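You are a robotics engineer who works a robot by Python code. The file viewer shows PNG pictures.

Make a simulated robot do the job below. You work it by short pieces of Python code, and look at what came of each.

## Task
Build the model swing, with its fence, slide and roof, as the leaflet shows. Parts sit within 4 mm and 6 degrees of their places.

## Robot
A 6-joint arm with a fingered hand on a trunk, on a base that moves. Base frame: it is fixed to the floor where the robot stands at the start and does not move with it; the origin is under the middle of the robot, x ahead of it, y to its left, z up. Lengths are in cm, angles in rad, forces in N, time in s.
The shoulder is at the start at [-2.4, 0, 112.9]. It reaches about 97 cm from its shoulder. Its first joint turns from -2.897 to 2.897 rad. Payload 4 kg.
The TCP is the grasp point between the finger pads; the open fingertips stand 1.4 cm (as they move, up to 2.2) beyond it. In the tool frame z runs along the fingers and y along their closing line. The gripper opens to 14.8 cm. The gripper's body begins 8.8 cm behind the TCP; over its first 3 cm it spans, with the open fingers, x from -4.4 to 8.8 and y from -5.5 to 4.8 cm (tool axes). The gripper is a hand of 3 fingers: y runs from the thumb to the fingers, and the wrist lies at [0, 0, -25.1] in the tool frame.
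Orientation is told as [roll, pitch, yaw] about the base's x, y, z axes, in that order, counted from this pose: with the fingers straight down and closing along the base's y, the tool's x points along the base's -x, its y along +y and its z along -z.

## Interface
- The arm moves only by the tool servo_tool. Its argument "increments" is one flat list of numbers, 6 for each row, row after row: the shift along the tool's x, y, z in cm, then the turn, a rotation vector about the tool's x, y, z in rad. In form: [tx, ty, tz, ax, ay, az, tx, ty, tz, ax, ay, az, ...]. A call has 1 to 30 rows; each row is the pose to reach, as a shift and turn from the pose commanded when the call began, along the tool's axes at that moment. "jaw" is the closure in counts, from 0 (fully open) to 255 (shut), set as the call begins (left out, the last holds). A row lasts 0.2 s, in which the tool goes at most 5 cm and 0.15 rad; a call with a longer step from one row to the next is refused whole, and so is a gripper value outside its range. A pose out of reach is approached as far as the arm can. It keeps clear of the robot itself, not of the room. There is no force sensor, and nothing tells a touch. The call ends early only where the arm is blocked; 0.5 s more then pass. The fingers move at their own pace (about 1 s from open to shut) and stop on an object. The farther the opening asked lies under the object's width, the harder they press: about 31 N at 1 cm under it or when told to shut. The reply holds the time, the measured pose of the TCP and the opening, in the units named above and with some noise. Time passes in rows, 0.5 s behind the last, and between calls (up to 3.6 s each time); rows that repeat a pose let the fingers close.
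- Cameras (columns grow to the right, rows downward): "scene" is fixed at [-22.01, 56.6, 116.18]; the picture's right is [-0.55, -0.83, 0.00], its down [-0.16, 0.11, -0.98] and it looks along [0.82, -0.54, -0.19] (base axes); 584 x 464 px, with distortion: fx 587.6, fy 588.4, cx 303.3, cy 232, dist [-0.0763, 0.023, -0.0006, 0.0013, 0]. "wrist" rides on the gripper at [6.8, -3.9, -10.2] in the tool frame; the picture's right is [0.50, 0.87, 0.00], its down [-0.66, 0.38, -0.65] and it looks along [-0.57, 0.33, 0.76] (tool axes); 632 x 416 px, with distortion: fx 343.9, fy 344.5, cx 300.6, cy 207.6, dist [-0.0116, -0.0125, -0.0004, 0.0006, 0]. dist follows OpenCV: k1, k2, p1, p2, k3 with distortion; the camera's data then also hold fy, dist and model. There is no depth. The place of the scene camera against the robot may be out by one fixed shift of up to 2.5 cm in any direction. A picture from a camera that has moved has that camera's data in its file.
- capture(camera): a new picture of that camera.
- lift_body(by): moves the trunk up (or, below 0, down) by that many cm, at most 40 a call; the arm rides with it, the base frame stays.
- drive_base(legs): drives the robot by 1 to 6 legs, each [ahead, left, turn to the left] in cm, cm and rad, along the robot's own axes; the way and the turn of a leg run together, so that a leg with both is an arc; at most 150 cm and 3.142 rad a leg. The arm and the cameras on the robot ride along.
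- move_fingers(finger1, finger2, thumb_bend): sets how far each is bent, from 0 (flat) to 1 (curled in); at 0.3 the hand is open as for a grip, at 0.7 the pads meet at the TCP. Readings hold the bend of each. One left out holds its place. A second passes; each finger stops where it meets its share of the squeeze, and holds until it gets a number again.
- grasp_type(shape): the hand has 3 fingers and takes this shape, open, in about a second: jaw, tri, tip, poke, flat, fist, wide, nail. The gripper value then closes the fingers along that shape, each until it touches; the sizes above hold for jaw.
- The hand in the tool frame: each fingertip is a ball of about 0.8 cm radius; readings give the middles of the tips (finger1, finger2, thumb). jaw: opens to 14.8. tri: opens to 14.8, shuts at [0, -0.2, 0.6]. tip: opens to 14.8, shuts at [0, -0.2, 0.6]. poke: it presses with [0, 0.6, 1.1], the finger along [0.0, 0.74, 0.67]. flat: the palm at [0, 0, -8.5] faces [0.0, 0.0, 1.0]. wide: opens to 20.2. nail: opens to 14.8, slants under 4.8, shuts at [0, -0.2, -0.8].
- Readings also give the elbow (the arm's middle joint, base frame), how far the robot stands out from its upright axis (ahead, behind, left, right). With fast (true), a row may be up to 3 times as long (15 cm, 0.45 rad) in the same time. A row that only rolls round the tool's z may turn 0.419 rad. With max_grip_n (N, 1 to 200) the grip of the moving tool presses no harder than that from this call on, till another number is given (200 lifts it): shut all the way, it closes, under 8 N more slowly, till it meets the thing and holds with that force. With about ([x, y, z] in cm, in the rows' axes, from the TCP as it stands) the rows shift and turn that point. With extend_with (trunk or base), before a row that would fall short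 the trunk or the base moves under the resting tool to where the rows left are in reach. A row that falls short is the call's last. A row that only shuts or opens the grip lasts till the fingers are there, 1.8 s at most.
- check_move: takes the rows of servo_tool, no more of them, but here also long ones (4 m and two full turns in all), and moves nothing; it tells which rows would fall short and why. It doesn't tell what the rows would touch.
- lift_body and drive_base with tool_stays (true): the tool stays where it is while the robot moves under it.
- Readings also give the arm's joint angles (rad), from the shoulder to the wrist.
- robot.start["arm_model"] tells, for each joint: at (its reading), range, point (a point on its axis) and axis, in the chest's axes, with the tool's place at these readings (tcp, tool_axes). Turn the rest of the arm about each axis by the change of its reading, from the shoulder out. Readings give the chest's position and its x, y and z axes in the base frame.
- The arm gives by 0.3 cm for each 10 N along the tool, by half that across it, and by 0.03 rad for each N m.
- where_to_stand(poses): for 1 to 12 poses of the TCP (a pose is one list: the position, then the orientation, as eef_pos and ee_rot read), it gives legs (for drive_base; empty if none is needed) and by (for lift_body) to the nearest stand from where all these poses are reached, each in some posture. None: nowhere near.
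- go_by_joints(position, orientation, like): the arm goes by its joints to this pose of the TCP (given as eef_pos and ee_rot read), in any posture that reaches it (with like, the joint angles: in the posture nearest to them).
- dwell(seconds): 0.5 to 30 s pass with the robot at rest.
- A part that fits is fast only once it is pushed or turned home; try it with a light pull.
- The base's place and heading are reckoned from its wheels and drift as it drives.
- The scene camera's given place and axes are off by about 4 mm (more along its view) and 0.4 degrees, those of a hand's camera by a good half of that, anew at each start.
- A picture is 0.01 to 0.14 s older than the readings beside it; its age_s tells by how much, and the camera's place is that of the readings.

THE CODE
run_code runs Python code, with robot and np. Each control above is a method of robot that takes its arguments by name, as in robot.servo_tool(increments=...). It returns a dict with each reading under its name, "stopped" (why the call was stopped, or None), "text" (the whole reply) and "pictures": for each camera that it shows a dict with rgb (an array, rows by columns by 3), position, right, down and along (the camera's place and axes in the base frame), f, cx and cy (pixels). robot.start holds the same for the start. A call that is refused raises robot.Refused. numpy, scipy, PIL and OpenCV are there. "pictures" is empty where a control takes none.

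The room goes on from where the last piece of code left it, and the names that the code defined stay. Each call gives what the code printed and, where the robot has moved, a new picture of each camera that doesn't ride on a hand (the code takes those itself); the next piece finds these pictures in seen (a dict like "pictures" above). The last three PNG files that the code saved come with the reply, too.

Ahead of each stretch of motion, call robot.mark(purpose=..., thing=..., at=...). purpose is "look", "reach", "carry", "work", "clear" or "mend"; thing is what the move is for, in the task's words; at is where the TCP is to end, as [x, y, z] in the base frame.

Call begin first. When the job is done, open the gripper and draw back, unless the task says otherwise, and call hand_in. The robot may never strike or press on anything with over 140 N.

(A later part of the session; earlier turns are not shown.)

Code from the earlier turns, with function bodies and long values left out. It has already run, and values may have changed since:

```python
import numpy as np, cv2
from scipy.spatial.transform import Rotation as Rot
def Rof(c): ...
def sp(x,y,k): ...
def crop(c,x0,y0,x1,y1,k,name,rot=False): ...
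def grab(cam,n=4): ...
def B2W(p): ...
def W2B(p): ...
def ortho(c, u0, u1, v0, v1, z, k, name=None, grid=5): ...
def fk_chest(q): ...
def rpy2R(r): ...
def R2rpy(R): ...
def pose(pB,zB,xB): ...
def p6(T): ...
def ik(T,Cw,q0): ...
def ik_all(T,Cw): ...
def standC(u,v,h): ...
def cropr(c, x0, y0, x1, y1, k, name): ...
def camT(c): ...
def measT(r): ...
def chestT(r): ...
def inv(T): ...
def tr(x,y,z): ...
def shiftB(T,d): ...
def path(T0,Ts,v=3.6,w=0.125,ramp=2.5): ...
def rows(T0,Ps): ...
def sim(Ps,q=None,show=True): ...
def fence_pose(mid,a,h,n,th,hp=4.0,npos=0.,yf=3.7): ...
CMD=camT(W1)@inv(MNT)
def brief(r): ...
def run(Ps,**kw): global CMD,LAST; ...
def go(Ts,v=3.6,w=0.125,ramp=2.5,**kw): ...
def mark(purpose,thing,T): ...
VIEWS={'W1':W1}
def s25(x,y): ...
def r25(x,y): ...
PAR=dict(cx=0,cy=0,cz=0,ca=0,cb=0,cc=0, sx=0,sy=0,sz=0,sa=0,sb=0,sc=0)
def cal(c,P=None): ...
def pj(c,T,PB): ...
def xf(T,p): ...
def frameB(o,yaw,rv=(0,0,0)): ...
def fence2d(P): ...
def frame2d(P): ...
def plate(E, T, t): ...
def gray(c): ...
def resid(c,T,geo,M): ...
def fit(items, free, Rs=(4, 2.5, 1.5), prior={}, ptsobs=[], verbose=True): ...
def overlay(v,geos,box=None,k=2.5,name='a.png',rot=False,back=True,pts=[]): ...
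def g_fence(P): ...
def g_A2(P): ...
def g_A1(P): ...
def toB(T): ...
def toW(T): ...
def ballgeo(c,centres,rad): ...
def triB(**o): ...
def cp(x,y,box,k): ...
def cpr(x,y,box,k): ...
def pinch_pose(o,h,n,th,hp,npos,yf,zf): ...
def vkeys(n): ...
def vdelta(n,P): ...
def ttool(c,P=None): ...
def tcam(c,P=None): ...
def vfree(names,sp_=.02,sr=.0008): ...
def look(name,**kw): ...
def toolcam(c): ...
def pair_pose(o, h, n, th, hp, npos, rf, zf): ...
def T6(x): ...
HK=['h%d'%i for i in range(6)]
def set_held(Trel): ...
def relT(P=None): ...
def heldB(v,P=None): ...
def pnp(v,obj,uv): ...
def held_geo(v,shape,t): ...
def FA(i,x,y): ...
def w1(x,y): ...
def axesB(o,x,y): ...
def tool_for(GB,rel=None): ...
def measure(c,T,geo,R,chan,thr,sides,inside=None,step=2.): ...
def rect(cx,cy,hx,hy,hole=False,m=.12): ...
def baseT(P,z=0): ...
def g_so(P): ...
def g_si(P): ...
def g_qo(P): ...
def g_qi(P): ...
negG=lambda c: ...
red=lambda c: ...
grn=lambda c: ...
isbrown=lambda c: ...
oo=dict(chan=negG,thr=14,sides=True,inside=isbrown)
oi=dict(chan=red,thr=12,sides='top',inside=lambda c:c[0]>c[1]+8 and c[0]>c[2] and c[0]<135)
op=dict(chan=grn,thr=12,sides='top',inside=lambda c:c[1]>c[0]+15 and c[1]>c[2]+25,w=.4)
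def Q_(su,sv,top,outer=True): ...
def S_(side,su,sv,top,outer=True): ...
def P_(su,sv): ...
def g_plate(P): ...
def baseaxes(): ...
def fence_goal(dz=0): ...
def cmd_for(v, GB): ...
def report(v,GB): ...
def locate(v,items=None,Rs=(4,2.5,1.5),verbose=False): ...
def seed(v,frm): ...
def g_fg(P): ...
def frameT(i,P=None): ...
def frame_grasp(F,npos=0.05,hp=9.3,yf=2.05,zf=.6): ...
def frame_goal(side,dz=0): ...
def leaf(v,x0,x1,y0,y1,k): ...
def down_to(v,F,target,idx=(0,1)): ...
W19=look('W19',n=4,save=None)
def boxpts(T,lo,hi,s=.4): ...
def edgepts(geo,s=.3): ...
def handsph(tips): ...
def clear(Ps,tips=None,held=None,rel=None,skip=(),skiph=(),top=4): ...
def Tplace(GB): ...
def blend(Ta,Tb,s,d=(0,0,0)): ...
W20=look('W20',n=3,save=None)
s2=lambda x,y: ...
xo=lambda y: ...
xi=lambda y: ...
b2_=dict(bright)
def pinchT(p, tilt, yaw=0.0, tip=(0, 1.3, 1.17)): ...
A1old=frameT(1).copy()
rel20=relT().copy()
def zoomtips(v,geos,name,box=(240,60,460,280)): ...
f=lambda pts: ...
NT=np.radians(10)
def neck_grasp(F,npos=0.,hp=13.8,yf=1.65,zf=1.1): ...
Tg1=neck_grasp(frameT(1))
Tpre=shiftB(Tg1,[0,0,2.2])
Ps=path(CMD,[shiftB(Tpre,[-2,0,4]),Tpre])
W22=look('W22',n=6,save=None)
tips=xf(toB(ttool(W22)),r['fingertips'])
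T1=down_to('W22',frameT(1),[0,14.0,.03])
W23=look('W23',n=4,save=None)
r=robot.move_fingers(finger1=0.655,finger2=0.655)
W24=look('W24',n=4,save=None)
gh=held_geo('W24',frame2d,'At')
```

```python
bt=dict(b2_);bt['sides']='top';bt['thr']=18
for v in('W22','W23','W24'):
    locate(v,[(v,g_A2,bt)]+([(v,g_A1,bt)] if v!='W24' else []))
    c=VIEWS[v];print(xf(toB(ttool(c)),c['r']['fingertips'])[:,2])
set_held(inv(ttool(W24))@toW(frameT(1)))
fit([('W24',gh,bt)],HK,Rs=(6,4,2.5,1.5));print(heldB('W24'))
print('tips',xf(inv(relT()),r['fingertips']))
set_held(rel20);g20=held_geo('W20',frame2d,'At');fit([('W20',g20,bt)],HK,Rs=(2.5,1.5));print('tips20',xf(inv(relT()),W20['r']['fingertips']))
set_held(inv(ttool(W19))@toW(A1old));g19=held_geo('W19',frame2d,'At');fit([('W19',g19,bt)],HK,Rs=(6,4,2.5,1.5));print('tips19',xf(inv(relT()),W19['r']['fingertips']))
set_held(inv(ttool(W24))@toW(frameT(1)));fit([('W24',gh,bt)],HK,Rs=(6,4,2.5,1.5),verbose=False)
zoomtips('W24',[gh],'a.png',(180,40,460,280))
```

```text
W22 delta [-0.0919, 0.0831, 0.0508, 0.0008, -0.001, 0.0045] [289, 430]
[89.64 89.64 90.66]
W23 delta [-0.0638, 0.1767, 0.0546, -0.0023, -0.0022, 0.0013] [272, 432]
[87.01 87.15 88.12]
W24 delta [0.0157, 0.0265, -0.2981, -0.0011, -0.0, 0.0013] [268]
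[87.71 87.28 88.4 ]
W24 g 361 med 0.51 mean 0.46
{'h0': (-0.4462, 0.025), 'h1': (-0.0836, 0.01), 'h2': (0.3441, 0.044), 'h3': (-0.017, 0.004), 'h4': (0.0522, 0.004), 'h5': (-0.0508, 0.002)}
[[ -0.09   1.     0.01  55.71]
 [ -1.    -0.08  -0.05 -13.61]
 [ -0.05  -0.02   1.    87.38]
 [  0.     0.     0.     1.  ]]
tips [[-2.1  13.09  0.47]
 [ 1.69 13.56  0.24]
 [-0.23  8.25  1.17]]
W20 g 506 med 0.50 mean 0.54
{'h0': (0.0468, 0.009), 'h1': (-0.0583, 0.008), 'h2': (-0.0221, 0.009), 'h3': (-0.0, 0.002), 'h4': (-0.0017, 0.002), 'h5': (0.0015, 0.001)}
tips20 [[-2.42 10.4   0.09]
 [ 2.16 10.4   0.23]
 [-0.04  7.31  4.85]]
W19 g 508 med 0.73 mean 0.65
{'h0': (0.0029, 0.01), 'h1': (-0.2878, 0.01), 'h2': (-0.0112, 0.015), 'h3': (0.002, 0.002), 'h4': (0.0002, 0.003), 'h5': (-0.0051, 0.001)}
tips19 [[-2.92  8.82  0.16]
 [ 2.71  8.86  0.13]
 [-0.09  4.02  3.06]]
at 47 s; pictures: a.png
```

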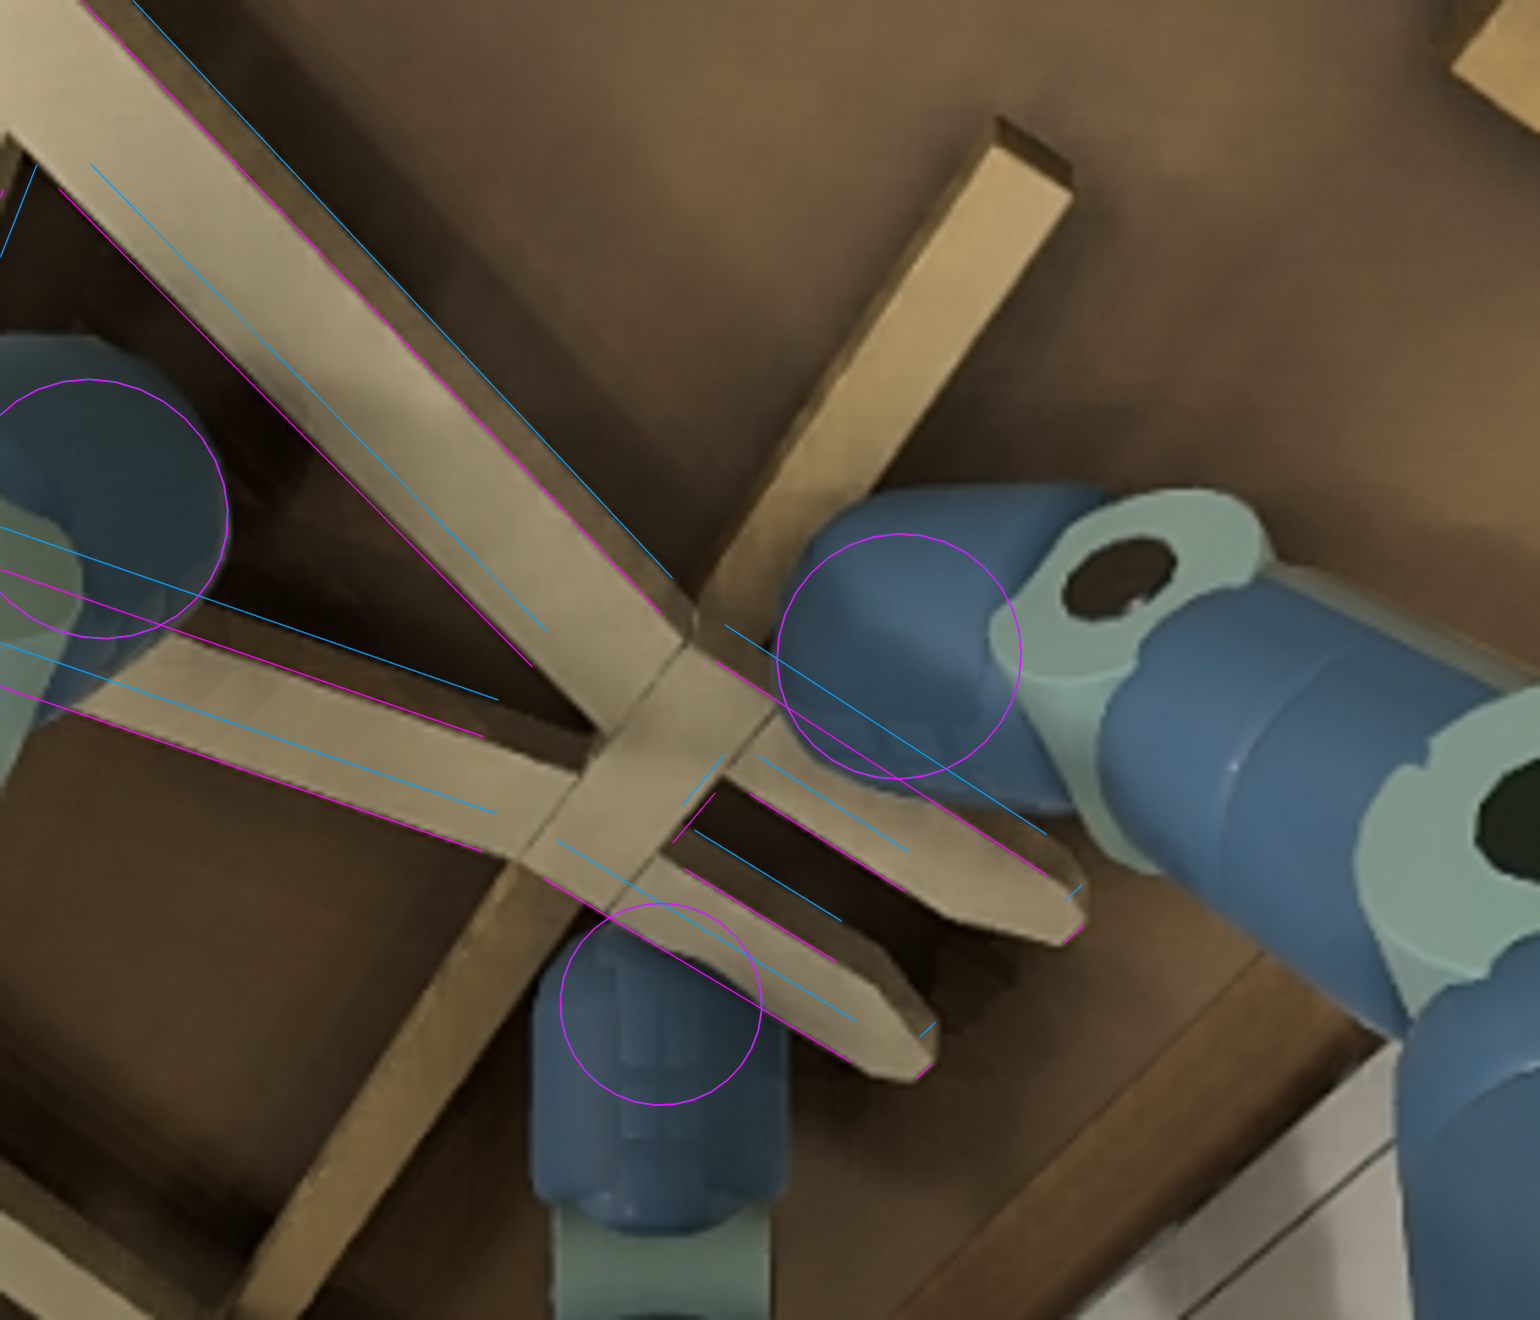

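```python
SAVE=dict(PAR)
vs=['W1','W2','W3','W5','W11','W17','W18','W21','W22']
fr,pr=vfree(vs,.06,.0015)
seed('W17','W18');locate('W17',[('W17',g_A2,b2_),('W17',g_so,oo),('W17',g_si,oi),('W17',g_plate,op)],Rs=(5,3,2))
its=[(v,g_A2,b2_) for v in vs]+[(v,g_,o_) for v in('W1','W11','W12','W17') for g_,o_ in((g_so,oo),(g_si,oi),(g_plate,op))]
fr,pr=vfree(vs+['W12'],.06,.0015)
CP2={'cx':(0,.2),'cy':(0,.2),'cz':(0,.2),'ca':(0,.003),'cb':(0,.003),'cc':(0,.003)}
fit(its,'A2u A2v A2y Az bu bv by bz cx cy cz ca cb cc'.split()+fr,Rs=(2,1.5),prior={**CP2,**pr},verbose=False)
print({k:round(PAR[k],4) for k in 'A2u A2v A2y Az bu bv by bz cx cy cz ca cb cc'.split()})
for v in vs+['W12']:print(v,np.round([PAR[k] for k in vkeys(v)],3).tolist())
```

```text
W17 delta [-0.1682, 0.0862, -0.0307, -0.0034, -0.0015, -0.0011] [61, 53, 89, 80]
{'A2u': 56.6741, 'A2v': -24.1251, 'A2y': -1.5935, 'Az': 87.3254, 'bu': 65.7591, 'bv': 12.6582, 'by': -0.0211, 'bz': 87.1942, 'cx': 0.0655, 'cy': -0.1026, 'cz': 0.0361, 'ca': -0.0026, 'cb': 0.0025, 'cc': 0.0}
W1 [0.019, -0.003, 0.05, 0.002, 0.001, -0.0]
W2 [0.1, 0.018, 0.011, -0.0, 0.0, -0.002]
W3 [0.01, -0.056, 0.031, 0.0, 0.001, 0.0]
W5 [0.002, 0.001, -0.018, -0.0, -0.0, 0.0]
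W11 [-0.002, -0.028, -0.085, 0.0, -0.001, -0.0]
W17 [-0.095, 0.073, -0.024, -0.001, 0.0, 0.001]
W18 [-0.015, 0.049, -0.04, -0.001, -0.0, -0.0]
W21 [-0.027, 0.003, 0.021, -0.0, 0.0, 0.0]
W22 [-0.007, -0.067, 0.04, 0.0, -0.0, 0.0]
W12 [0.027, -0.002, -0.01, -0.0, -0.0, -0.001]
at 47 s; pictures: none, as the robot has not moved
```

```python
eu,ev,ez=baseaxes()
Tr=pose([64.5,-14.2,93.5],[0,0,-1],[1,0,0])
Ps=path(CMD,[shiftB(CMD,[0,0,2]),Tr],v=3,w=.14,ramp=2);Q=sim(Ps)
op_=[[7.1,4.1,.6],[-7.1,4.1,.6],[0,-8.2,.6]]
clear([Tr],tips=op_);clear(Ps[3:])
mark('mend','A-frame',Tr)
r=run([CMD]+Ps,jaw=150)
r=robot.grasp_type(shape='nail');LAST=r;brief(r);print(r['fingertips'])
W25=look('W25',n=5,save=None)
seed('W25','W22');locate('W25',[('W25',g_A2,b2_)],Rs=(6,4,2))
fit([('W25',g_A1,b2_)],['A1u','A1v','A1y'],Rs=(8,5,2.5,1.5))
overlay('W25',[g_A1,g_A2],None,2.5,'a.png',back=False)
```

```text
n 14 maxerr 0.00 maxstep [0.01 0.03 0.04 0.01 0.03 0.15] end [-0.05  0.61  1.53 -0.01  0.87  1.62] min|q6| 0.87 margin 0.82
   hand-plate (4.82, 0, [0.0, -8.2, 0.6])
   hand-A2 (5.01, 0, [-7.1, 4.1, 0.6])
   hand-leaflet (5.52, 0, [7.1, 4.1, 0.6])
   hand-board (6.03, 0, [7.1, 4.1, 0.6])
   hand-board (3.77, 0, [-2.1, 1.2, 0.8])
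   hand-plate (5.37, 10, [-0.0, -4.1, 0.6])
   hand-leaflet (5.74, 0, [4.4, 2.6, -4.2])
   hand-A2 (5.99, 0, [-2.1, 1.2, 0.8])
t 50.6 stop None posB [ 64.31 -14.11  93.42] err [-0.19  0.09 -0.08] rot [-0.001, 0.002, 0.0] w 6.1 bend [0.54, 0.53, 0.53] q [-0.047, 0.606, 0.0, 1.543, -0.01, 0.862, 1.62]
t 51.5 stop None posB [ 64.31 -14.14  93.41] err [-0.19  0.06 -0.09] rot [-0.003, 0.0, -0.001] w 14.26 bend [0.3, 0.3, 0.32] q [-0.047, 0.606, 0.0, 1.543, -0.012, 0.864, 1.618]
[[7.05, 4.08, 0.59], [-7.04, 4.12, 0.62], [-0.01, -8.2, 0.58]]
W25 tool-cmd [-0.03 -0.03  0.07] [-0.0018, -0.0003, -0.0011] sd [0. 0. 0.]
W25 delta [-0.0187, 0.0785, -0.0013, -0.001, 0.0003, 0.0006] [196]
W25 g_A1 269 med 0.12 mean 0.01
{'A1u': (55.6264, 0.004), 'A1v': (-13.6133, 0.005), 'A1y': (-1.6581, 0.001)}
at 51 s; pictures: scene, a.png
```

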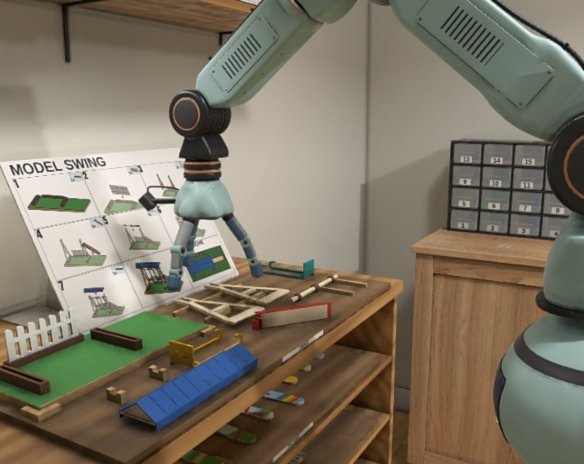

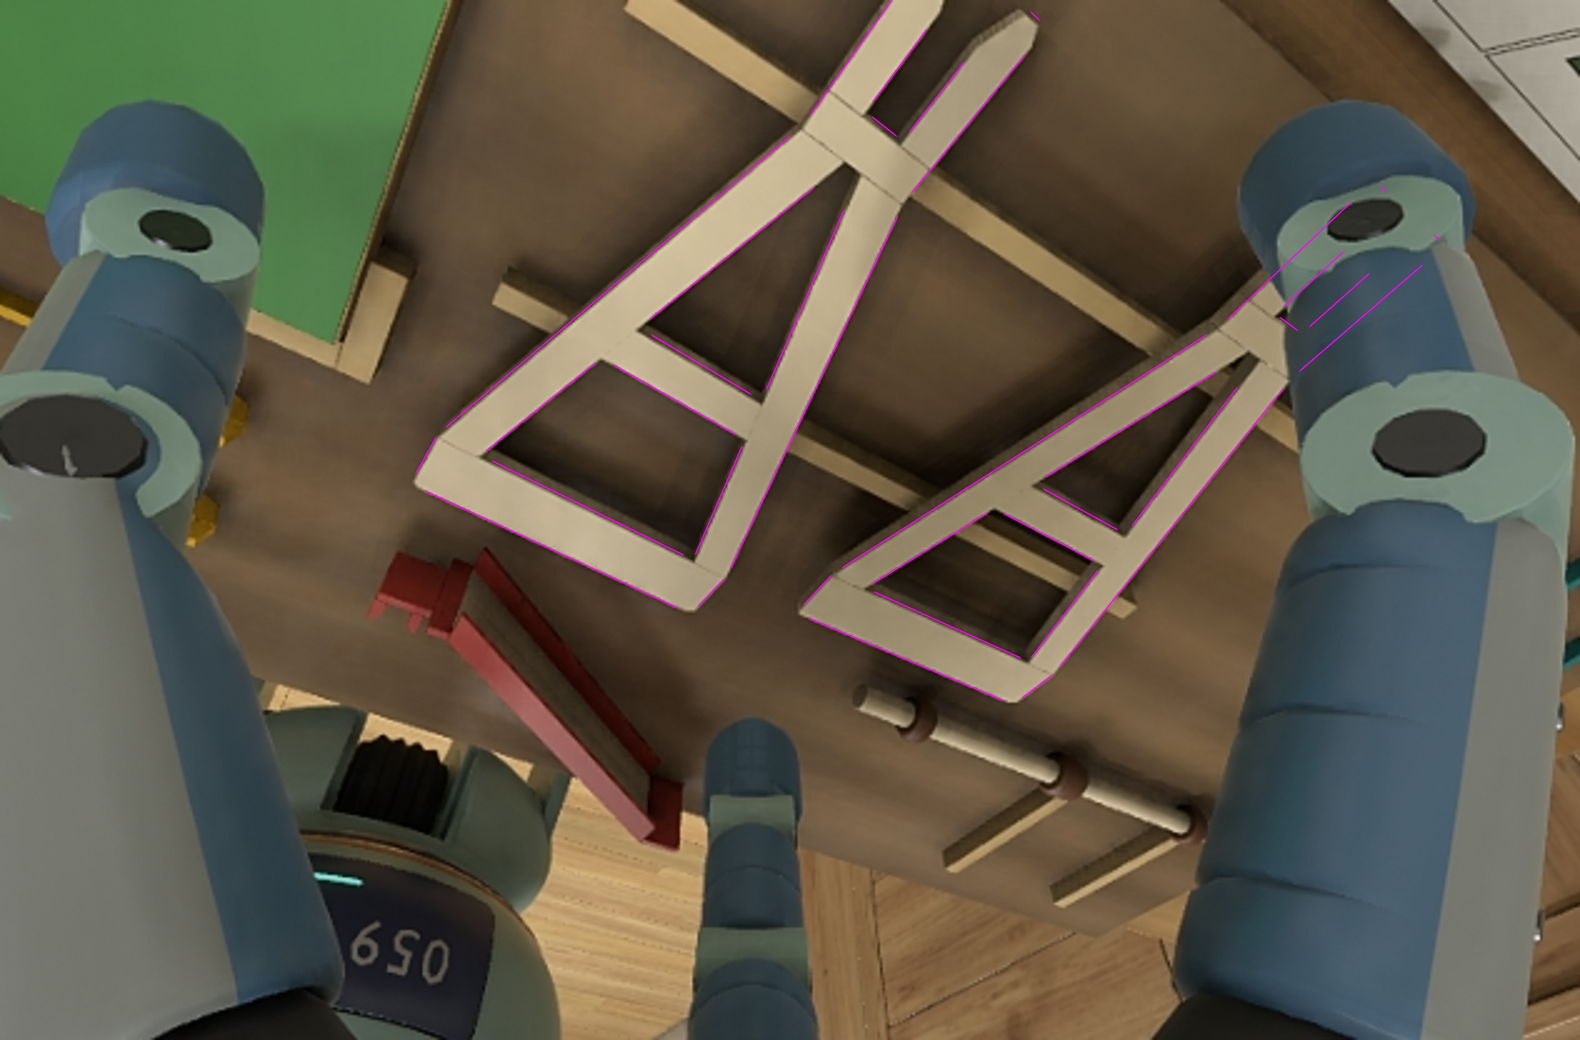

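```python
def top_grasp(F,hp,npos,yoff):
    # tool x along the frame's up axis, z into its face; the frame's centre line at tool y=yoff
    x=F[:3,1];z=-F[:3,2];y=np.cross(z,x);return pose(F[:3,3]+hp*x+npos*F[:3,2]-yoff*y,z,x)
Tpre=top_grasp(frameT(1),13.3,2.4,-.6)
Ps=path(CMD,[Tpre],v=1.6,ramp=1.5);clear(Ps,tips=[[2.6,1.5,.6],[-2.6,1.5,.6],[0,-3,.6]])
mark('mend','A-frame',Tpre)
r=run([CMD]*2+Ps,jaw=179);print(r['fingertips'])
W26=look('W26',n=5,save=None)
seed('W26','W25');locate('W26',[('W26',g_A2,b2_),('W26',g_A1,b2_)],Rs=(6,4,2))
tips=xf(toB(ttool(W26)),r['fingertips']);print(xf(inv(frameT(1)),tips))
overlay('W26',[g_A1,ballgeo(W26,tips,.8)],None,2.5,'a.png',back=False)
S26=grab('scene',5);crop(S26,130,200,290,330,9,'b.png')
```

```text
hand-board (2.01, 5, [-2.6, 1.5, 0.6])
   hand-leaflet (3.42, 5, [7.7, -4.4, -11.2])
   hand-plate (4.11, 5, [-0.0, -3.7, -0.7])
   hand-A2 (4.82, 5, [-2.9, 1.7, -0.1])
t 55.3 stop None posB [ 68.52 -15.24  89.51] err [-0.3   0.13  0.03] rot [-0.0, -0.005, -0.0] w 4.27 bend [0.62, 0.62, 0.51] q [-0.024, 0.771, 0.0, 1.342, -0.003, 0.902, 1.679]
[[2.63, 1.5, -0.78], [-2.58, 1.5, -0.85], [0.0, -3.05, -0.8]]
W26 tool-cmd [-0.01 -0.16 -0.03] [-0.0014, -0.0038, 0.0012] sd [0. 0. 0.]
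W26 delta [0.1219, 0.187, 0.0336, 0.0023, -0.007, 0.002] [191, 261]
[[ 2.11 15.97  3.14]
 [ 2.1  10.76  3.27]
 [-2.44 13.35  3.19]]
at 55 s; pictures: scene, a.png, b.png
```

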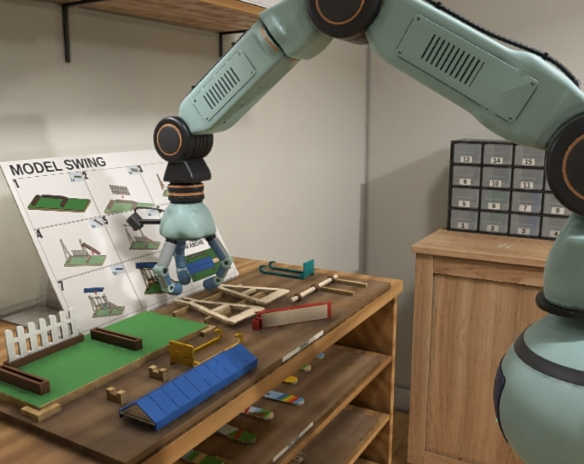

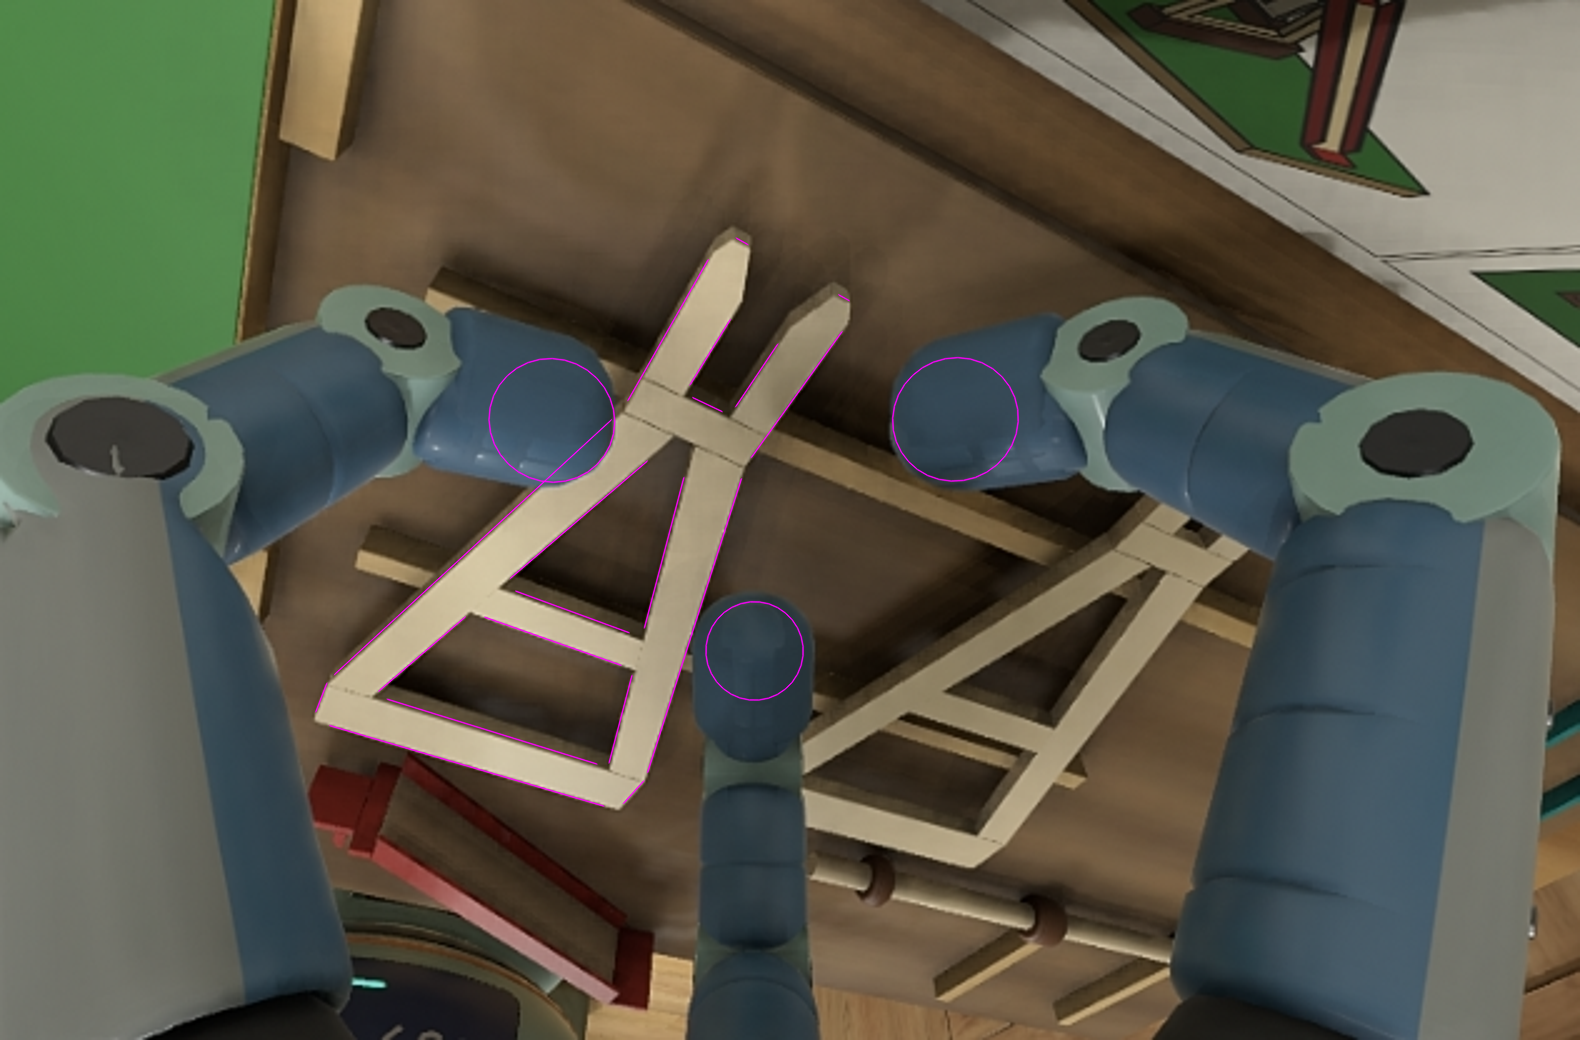

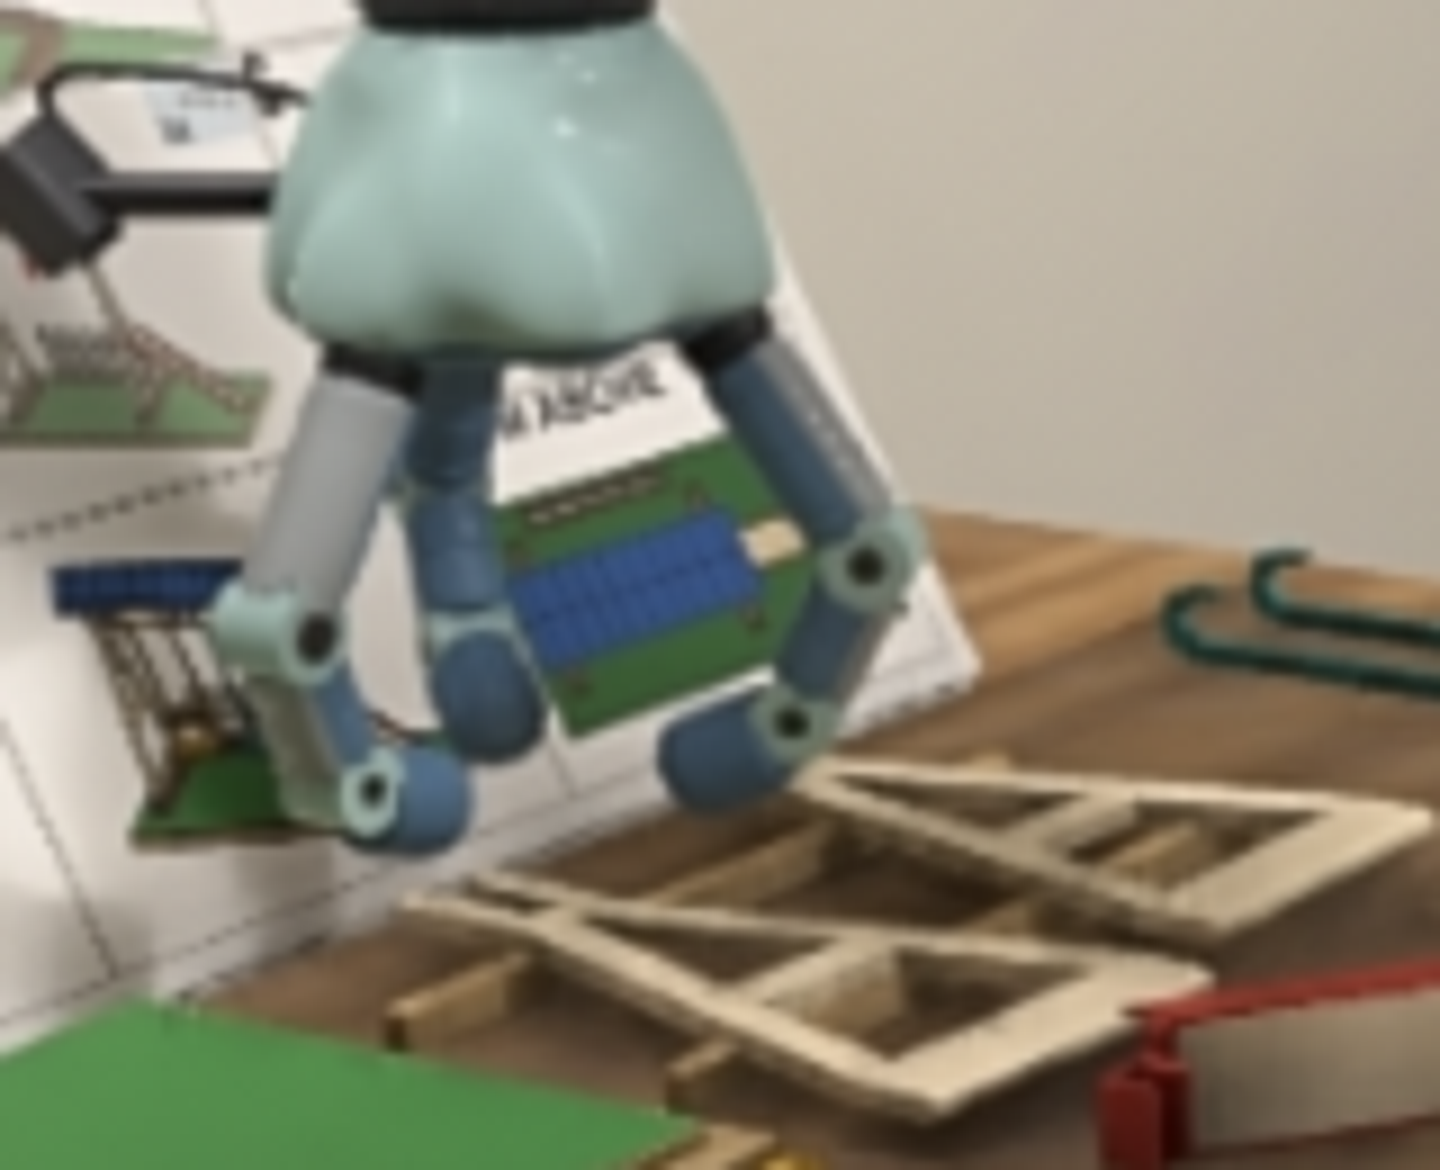

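```python
def nail_grasp(F,npos=0.62,hp=13.0,xoff=.88,ang=np.radians(4.5)):
    # TCP over the frame at (xoff,hp); tips are 0.8 behind the TCP
    x=F[:3,1]*np.cos(ang)-F[:3,0]*np.sin(ang);z=-F[:3,2]
    return pose(xf(F,[xoff,hp,npos-.8]),z,x)
def cmd_tool(v,T):
    c=VIEWS[v];return c['cmd']@inv(ttool(c))@T
Tg=nail_grasp(frameT(1))
print(xf(inv(frameT(1)),xf(toB(Tg),[[2.75,1.59,-.8],[-2.75,1.59,-.8],[0,-3.18,-.8]])))
T1=cmd_tool('W26',Tg)
mark('mend','A-frame',T1)
r=run([CMD]+path(CMD,[T1],v=1.0,ramp=1.5),jaw=173,max_grip_n=12);print(r['fingertips'])
W27=look('W27',n=4,save=None)
seed('W27','W26');locate('W27',[('W27',g_A2,b2_),('W27',g_A1,b2_)],Rs=(6,4,2))
tips=xf(toB(ttool(W27)),r['fingertips']);print(xf(inv(frameT(1)),tips))
overlay('W27',[g_A1,ballgeo(W27,tips,.8)],(100,60,480,340),4,'a.png',back=False)
```

```text
[[ 2.25 15.87  0.62]
 [ 2.68 10.38  0.62]
 [-2.29 12.75  0.62]]
t 57.2 stop None posB [ 68.15 -15.6   86.96] err [-0.34  0.02  0.06] rot [0.001, -0.006, 0.004] w 4.82 bend [0.61, 0.61, 0.49] q [-0.019, 0.798, 0.0, 1.375, -0.007, 0.833, 1.599]
[[2.82, 1.57, -0.84], [-2.62, 1.64, -0.82], [-0.03, -3.27, -0.75]]
W27 tool-cmd [-0.07 -0.02  0.06] [-0.0011, -0.0059, 0.0042] sd [0. 0. 0.]
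W27 delta [0.0828, 0.071, -0.0637, 0.0012, -0.0054, 0.0019] [194, 264]
[[ 2.28 15.88  0.67]
 [ 2.76 10.46  0.65]
 [-2.33 12.68  0.57]]
at 57 s; pictures: scene, a.png
```

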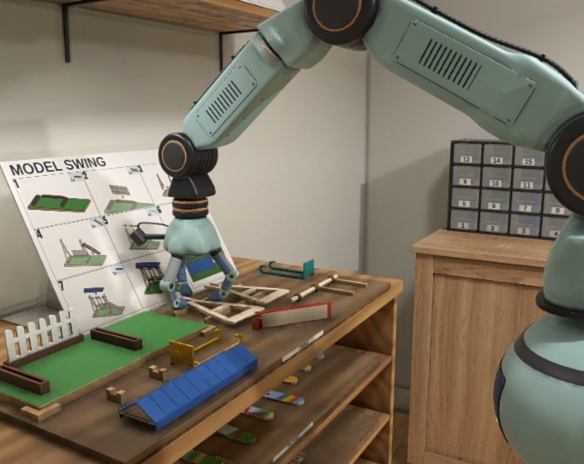

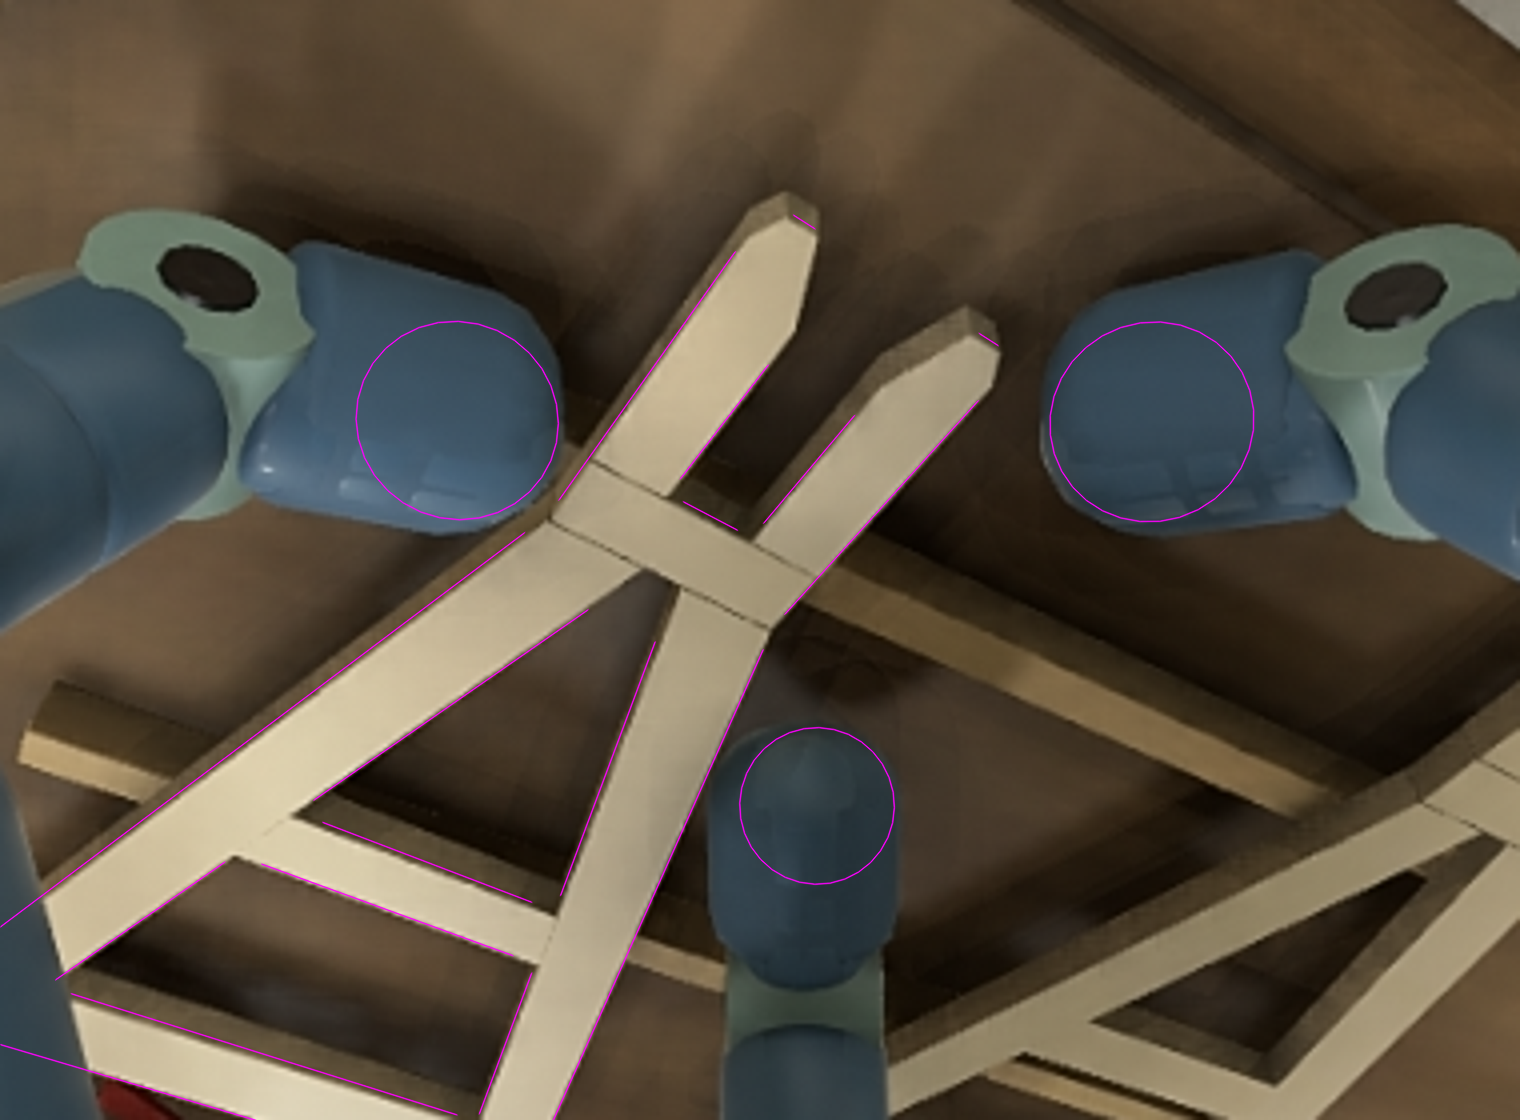

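```python
T1=shiftB(CMD,[-.12,0,.07])
r=run([T1,T1,T1],jaw=255);print(r['fingertips'])
W28=look('W28',n=4,save=None)
seed('W28','W27');locate('W28',[('W28',g_A2,b2_)],Rs=(4,2))
set_held(inv(ttool(W28))@toW(frameT(1)))
gh=held_geo('W28',frame2d,'At');fit([('W28',gh,bt)],HK,Rs=(6,4,2.5,1.5));print(heldB('W28'))
print('tips',xf(inv(relT()),r['fingertips']))
zoomtips('W28',[gh],'a.png',(130,60,420,340))
```

```text
t 58.2 stop None posB [ 68.14 -15.6   87.02] err [-0.23  0.02  0.05] rot [0.001, -0.006, 0.004] w 2.92 bend [0.68, 0.7, 0.53] q [-0.019, 0.794, 0.0, 1.381, -0.007, 0.833, 1.599]
[[1.76, 1.08, -0.73], [-1.64, 0.95, -0.79], [0.02, -2.72, -0.76]]
W28 tool-cmd [-0.16  0.03  0.01] [-0.0011, -0.0079, 0.005] sd [0. 0. 0.]
W28 delta [0.1948, 0.084, -0.0812, 0.0007, -0.0026, 0.0048] [163]
W28 g 460 med 0.43 mean 0.55
{'h0': (-0.0361, 0.007), 'h1': (-0.025, 0.013), 'h2': (-0.0015, 0.01), 'h3': (0.0013, 0.001), 'h4': (0.0039, 0.003), 'h5': (-0.0132, 0.001)}
[[ -0.1    0.99  -0.    55.6 ]
 [ -0.99  -0.1   -0.   -13.58]
 [ -0.     0.     1.    87.07]
 [  0.     0.     0.     1.  ]]
tips [[ 1.78 14.77  0.69]
 [ 1.94 11.37  0.76]
 [-1.86 12.72  0.7 ]]
at 58 s; pictures: scene, a.png
```

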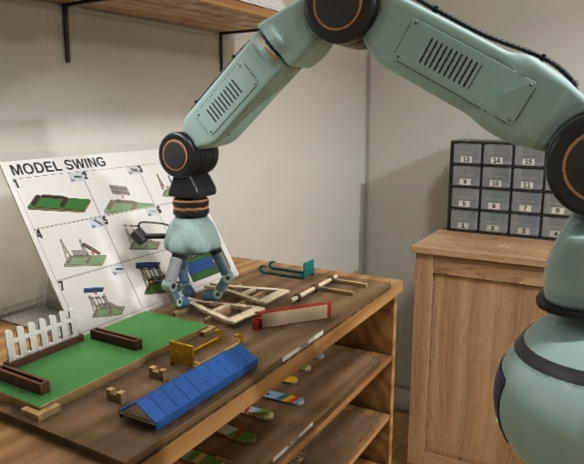

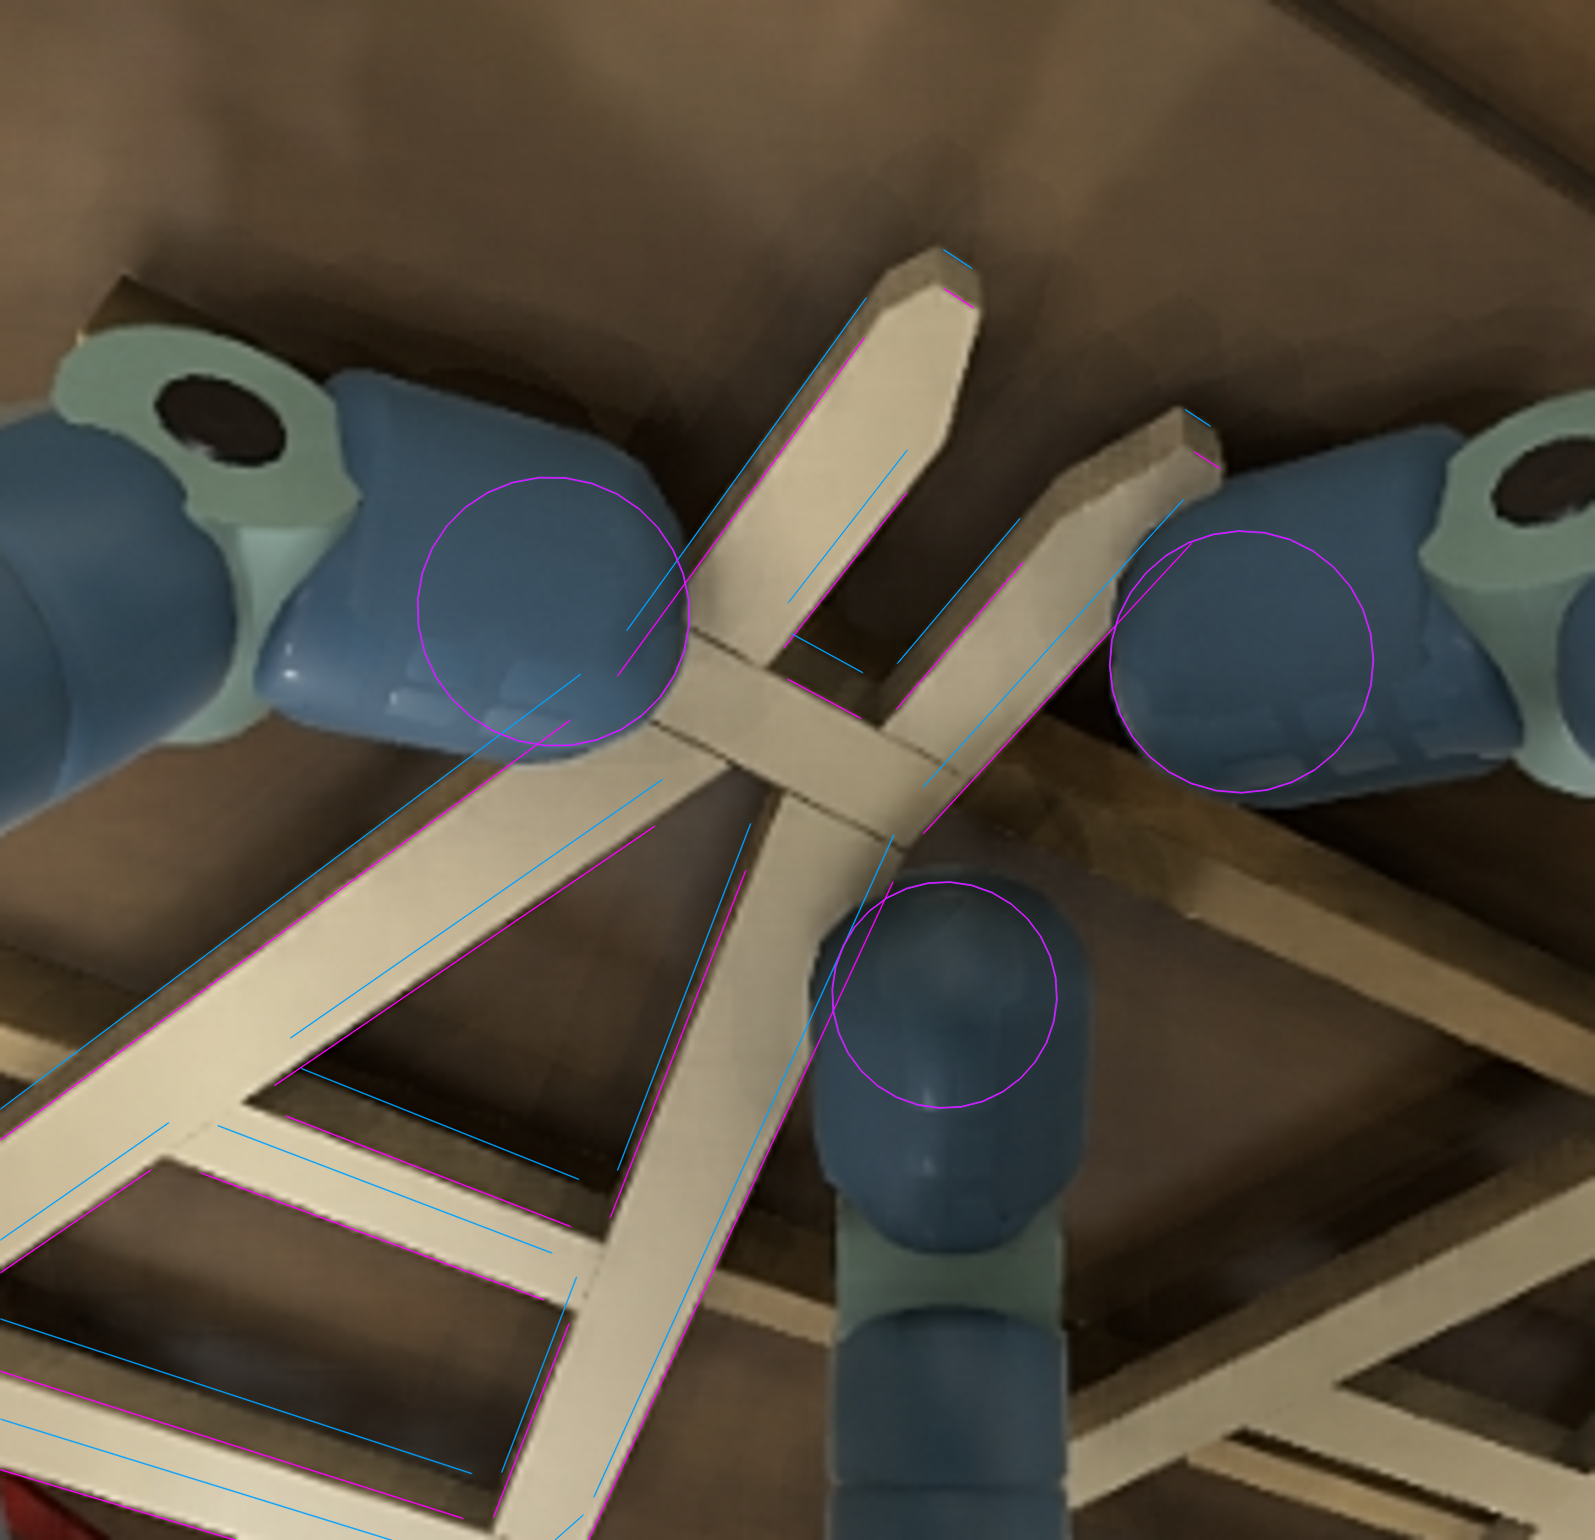

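```python
def heldcheck(v,shape,t,opt,Rs=(6,4,2.5,1.5)):
    old=relT();g=held_geo(v,shape,t);fit([(v,g,opt)],HK,Rs=Rs,verbose=False)
    D=inv(old)@relT();print('moved in hand',D[:3,3],'deg',np.degrees(Rot.from_matrix(D[:3,:3]).as_rotvec()));print('tips',xf(inv(relT()),VIEWS[v]['r']['fingertips']).round(2).tolist());return g
mark('carry','A-frame',Tplace(frame_goal(1,4)))
r=go(shiftB(CMD,[0,0,2]),v=.9,ramp=1.5);print(r['fingertips'])
W29=look('W29',n=3,save=None)
gh=heldcheck('W29',frame2d,'At',bt)
overlay('W29',[gh],None,2,'a.png',back=False)
```

```text
t 59.5 stop None posB [ 68.16 -15.59  88.92] err [-0.22  0.03 -0.05] rot [0.001, -0.006, 0.004] w 2.46 bend [0.75, 0.74, 0.51] q [-0.019, 0.763, 0.0, 1.381, -0.007, 0.864, 1.599]
[[0.6, 0.17, -0.95], [-0.67, 0.43, -0.8], [-0.03, -2.71, -0.77]]
W29 tool-cmd [-0.07 -0.03  0.17] [-0.0002, -0.0039, 0.0033] sd [0. 0. 0.]
moved in hand [ 2.08 -1.38 -4.5 ] deg [ 16.43 -24.09   4.29]
tips [[1.41, 15.82, 0.84], [1.67, 14.54, 0.92], [-1.25, 15.3, 2.02]]
at 60 s; pictures: scene, a.png
```

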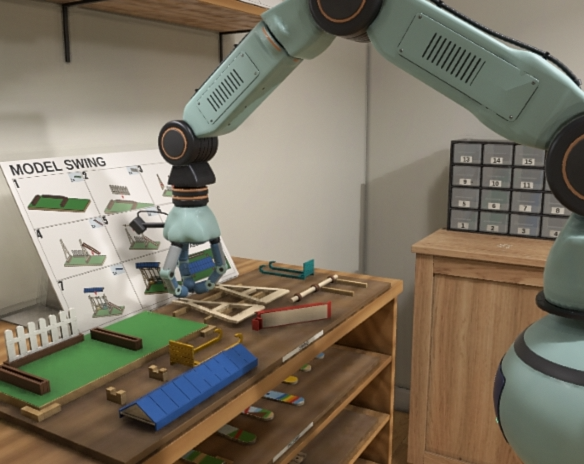

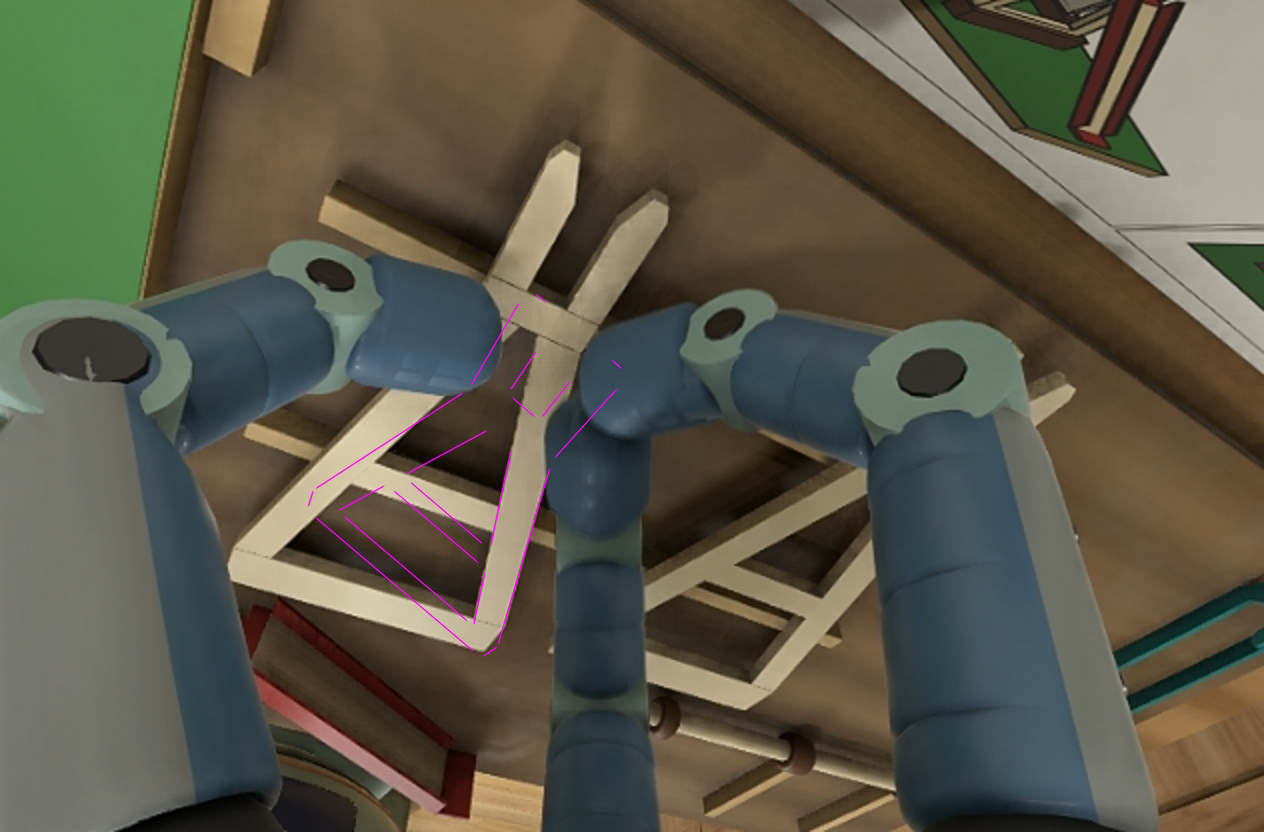

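```python
seed('W29','W28');locate('W29',[('W29',g_A2,b2_)],Rs=(4,2))
fit([('W29',g_A1,b2_)],['A1u','A1v','A1y'],Rs=(8,5,2.5,1.5))
NT=np.radians(15)
def neck_grasp(F,npos=0.,hp=14.2,yf=1.59,zf=-.8): return pinch_pose(F[:3,3],F[:3,1],F[:3,2],NT,hp,npos,yf,zf)
Tpre=neck_grasp(frameT(1),2.0)
nt=[[2.75,1.59,-.8],[-2.75,1.59,-.8],[0,-3.18,-.8]]
Ps=path(CMD,[Tpre],w=.2,ramp=2);print(len(Ps))
Ps=path(CMD,[Tpre],w=.14,ramp=2);Q=sim(Ps);clear(Ps,tips=nt)
mark('mend','A-frame',Tpre)
r=run(Ps,jaw=173);print(r['fingertips'])
W30=look('W30',n=5,save=None)
seed('W30','W22');locate('W30',[('W30',g_A2,b2_),('W30',g_A1,b2_)],Rs=(6,4,2),verbose=True)
tips=xf(toB(ttool(W30)),r['fingertips']);print(xf(inv(frameT(1)),tips))
cW=cal(W30)
overlay('W30',[g_A1,g_A2,ballgeo(W30,tips,.8)],None,2.5,'a.png',back=False)
```

```text
W29 delta [0.1081, 0.0762, -0.1219, -0.0002, -0.0055, 0.0031] [150]
W29 g_A1 244 med 0.16 mean 0.05
{'A1u': (55.7426, 0.005), 'A1v': (-14.3227, 0.005), 'A1y': (-1.5715, 0.0)}
10
n 14 maxerr 0.00 maxstep [0.01 0.02 0.04 0.02 0.04 0.15] end [-0.04  0.97  0.98  0.    1.32  0.03] min|q6| 0.87 margin 0.68
   hand-board (2.21, 12, [2.8, 1.6, -0.8])
   hand-plate (2.79, 13, [3.7, 2.1, -1.4])
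   hand-leaflet (2.81, 5, [4.9, 2.8, -4.4])
   hand-A2 (3.41, 5, [-3.7, 2.1, -1.4])
t 63.0 stop None posB [ 67.92 -14.4   88.63] err [-0.28 -0.07 -0.08] rot [0.005, -0.003, 0.002] w 4.86 bend [0.61, 0.61, 0.49] q [-0.037, 0.965, 0.0, 0.991, 0.002, 1.321, 0.033]
[[2.76, 1.62, -0.76], [-2.71, 1.61, -0.81], [0.0, -3.16, -0.79]]
W30 tool-cmd [ 0.09 -0.08  0.12] [0.0047, -0.0028, 0.0014] sd [0. 0. 0.]
W30 g_A2 154 med 0.14 mean 0.05
W30 g_A1 231 med 0.15 mean 0.05
{'VW30_0': (-0.0506, 0.007), 'VW30_1': (-0.074, 0.012), 'VW30_2': (-0.0818, 0.014), 'VW30_3': (-0.0015, 0.001), 'VW30_4': (0.0012, 0.001), 'VW30_5': (0.0009, 0.001)}
W30 delta [-0.0506, -0.074, -0.0818, -0.0015, 0.0012, 0.0009] [154, 231]
[[-2.81 14.08  1.95]
 [ 2.66 14.07  2.01]
 [-0.06  9.47  3.23]]
at 63 s; pictures: scene, a.png
```

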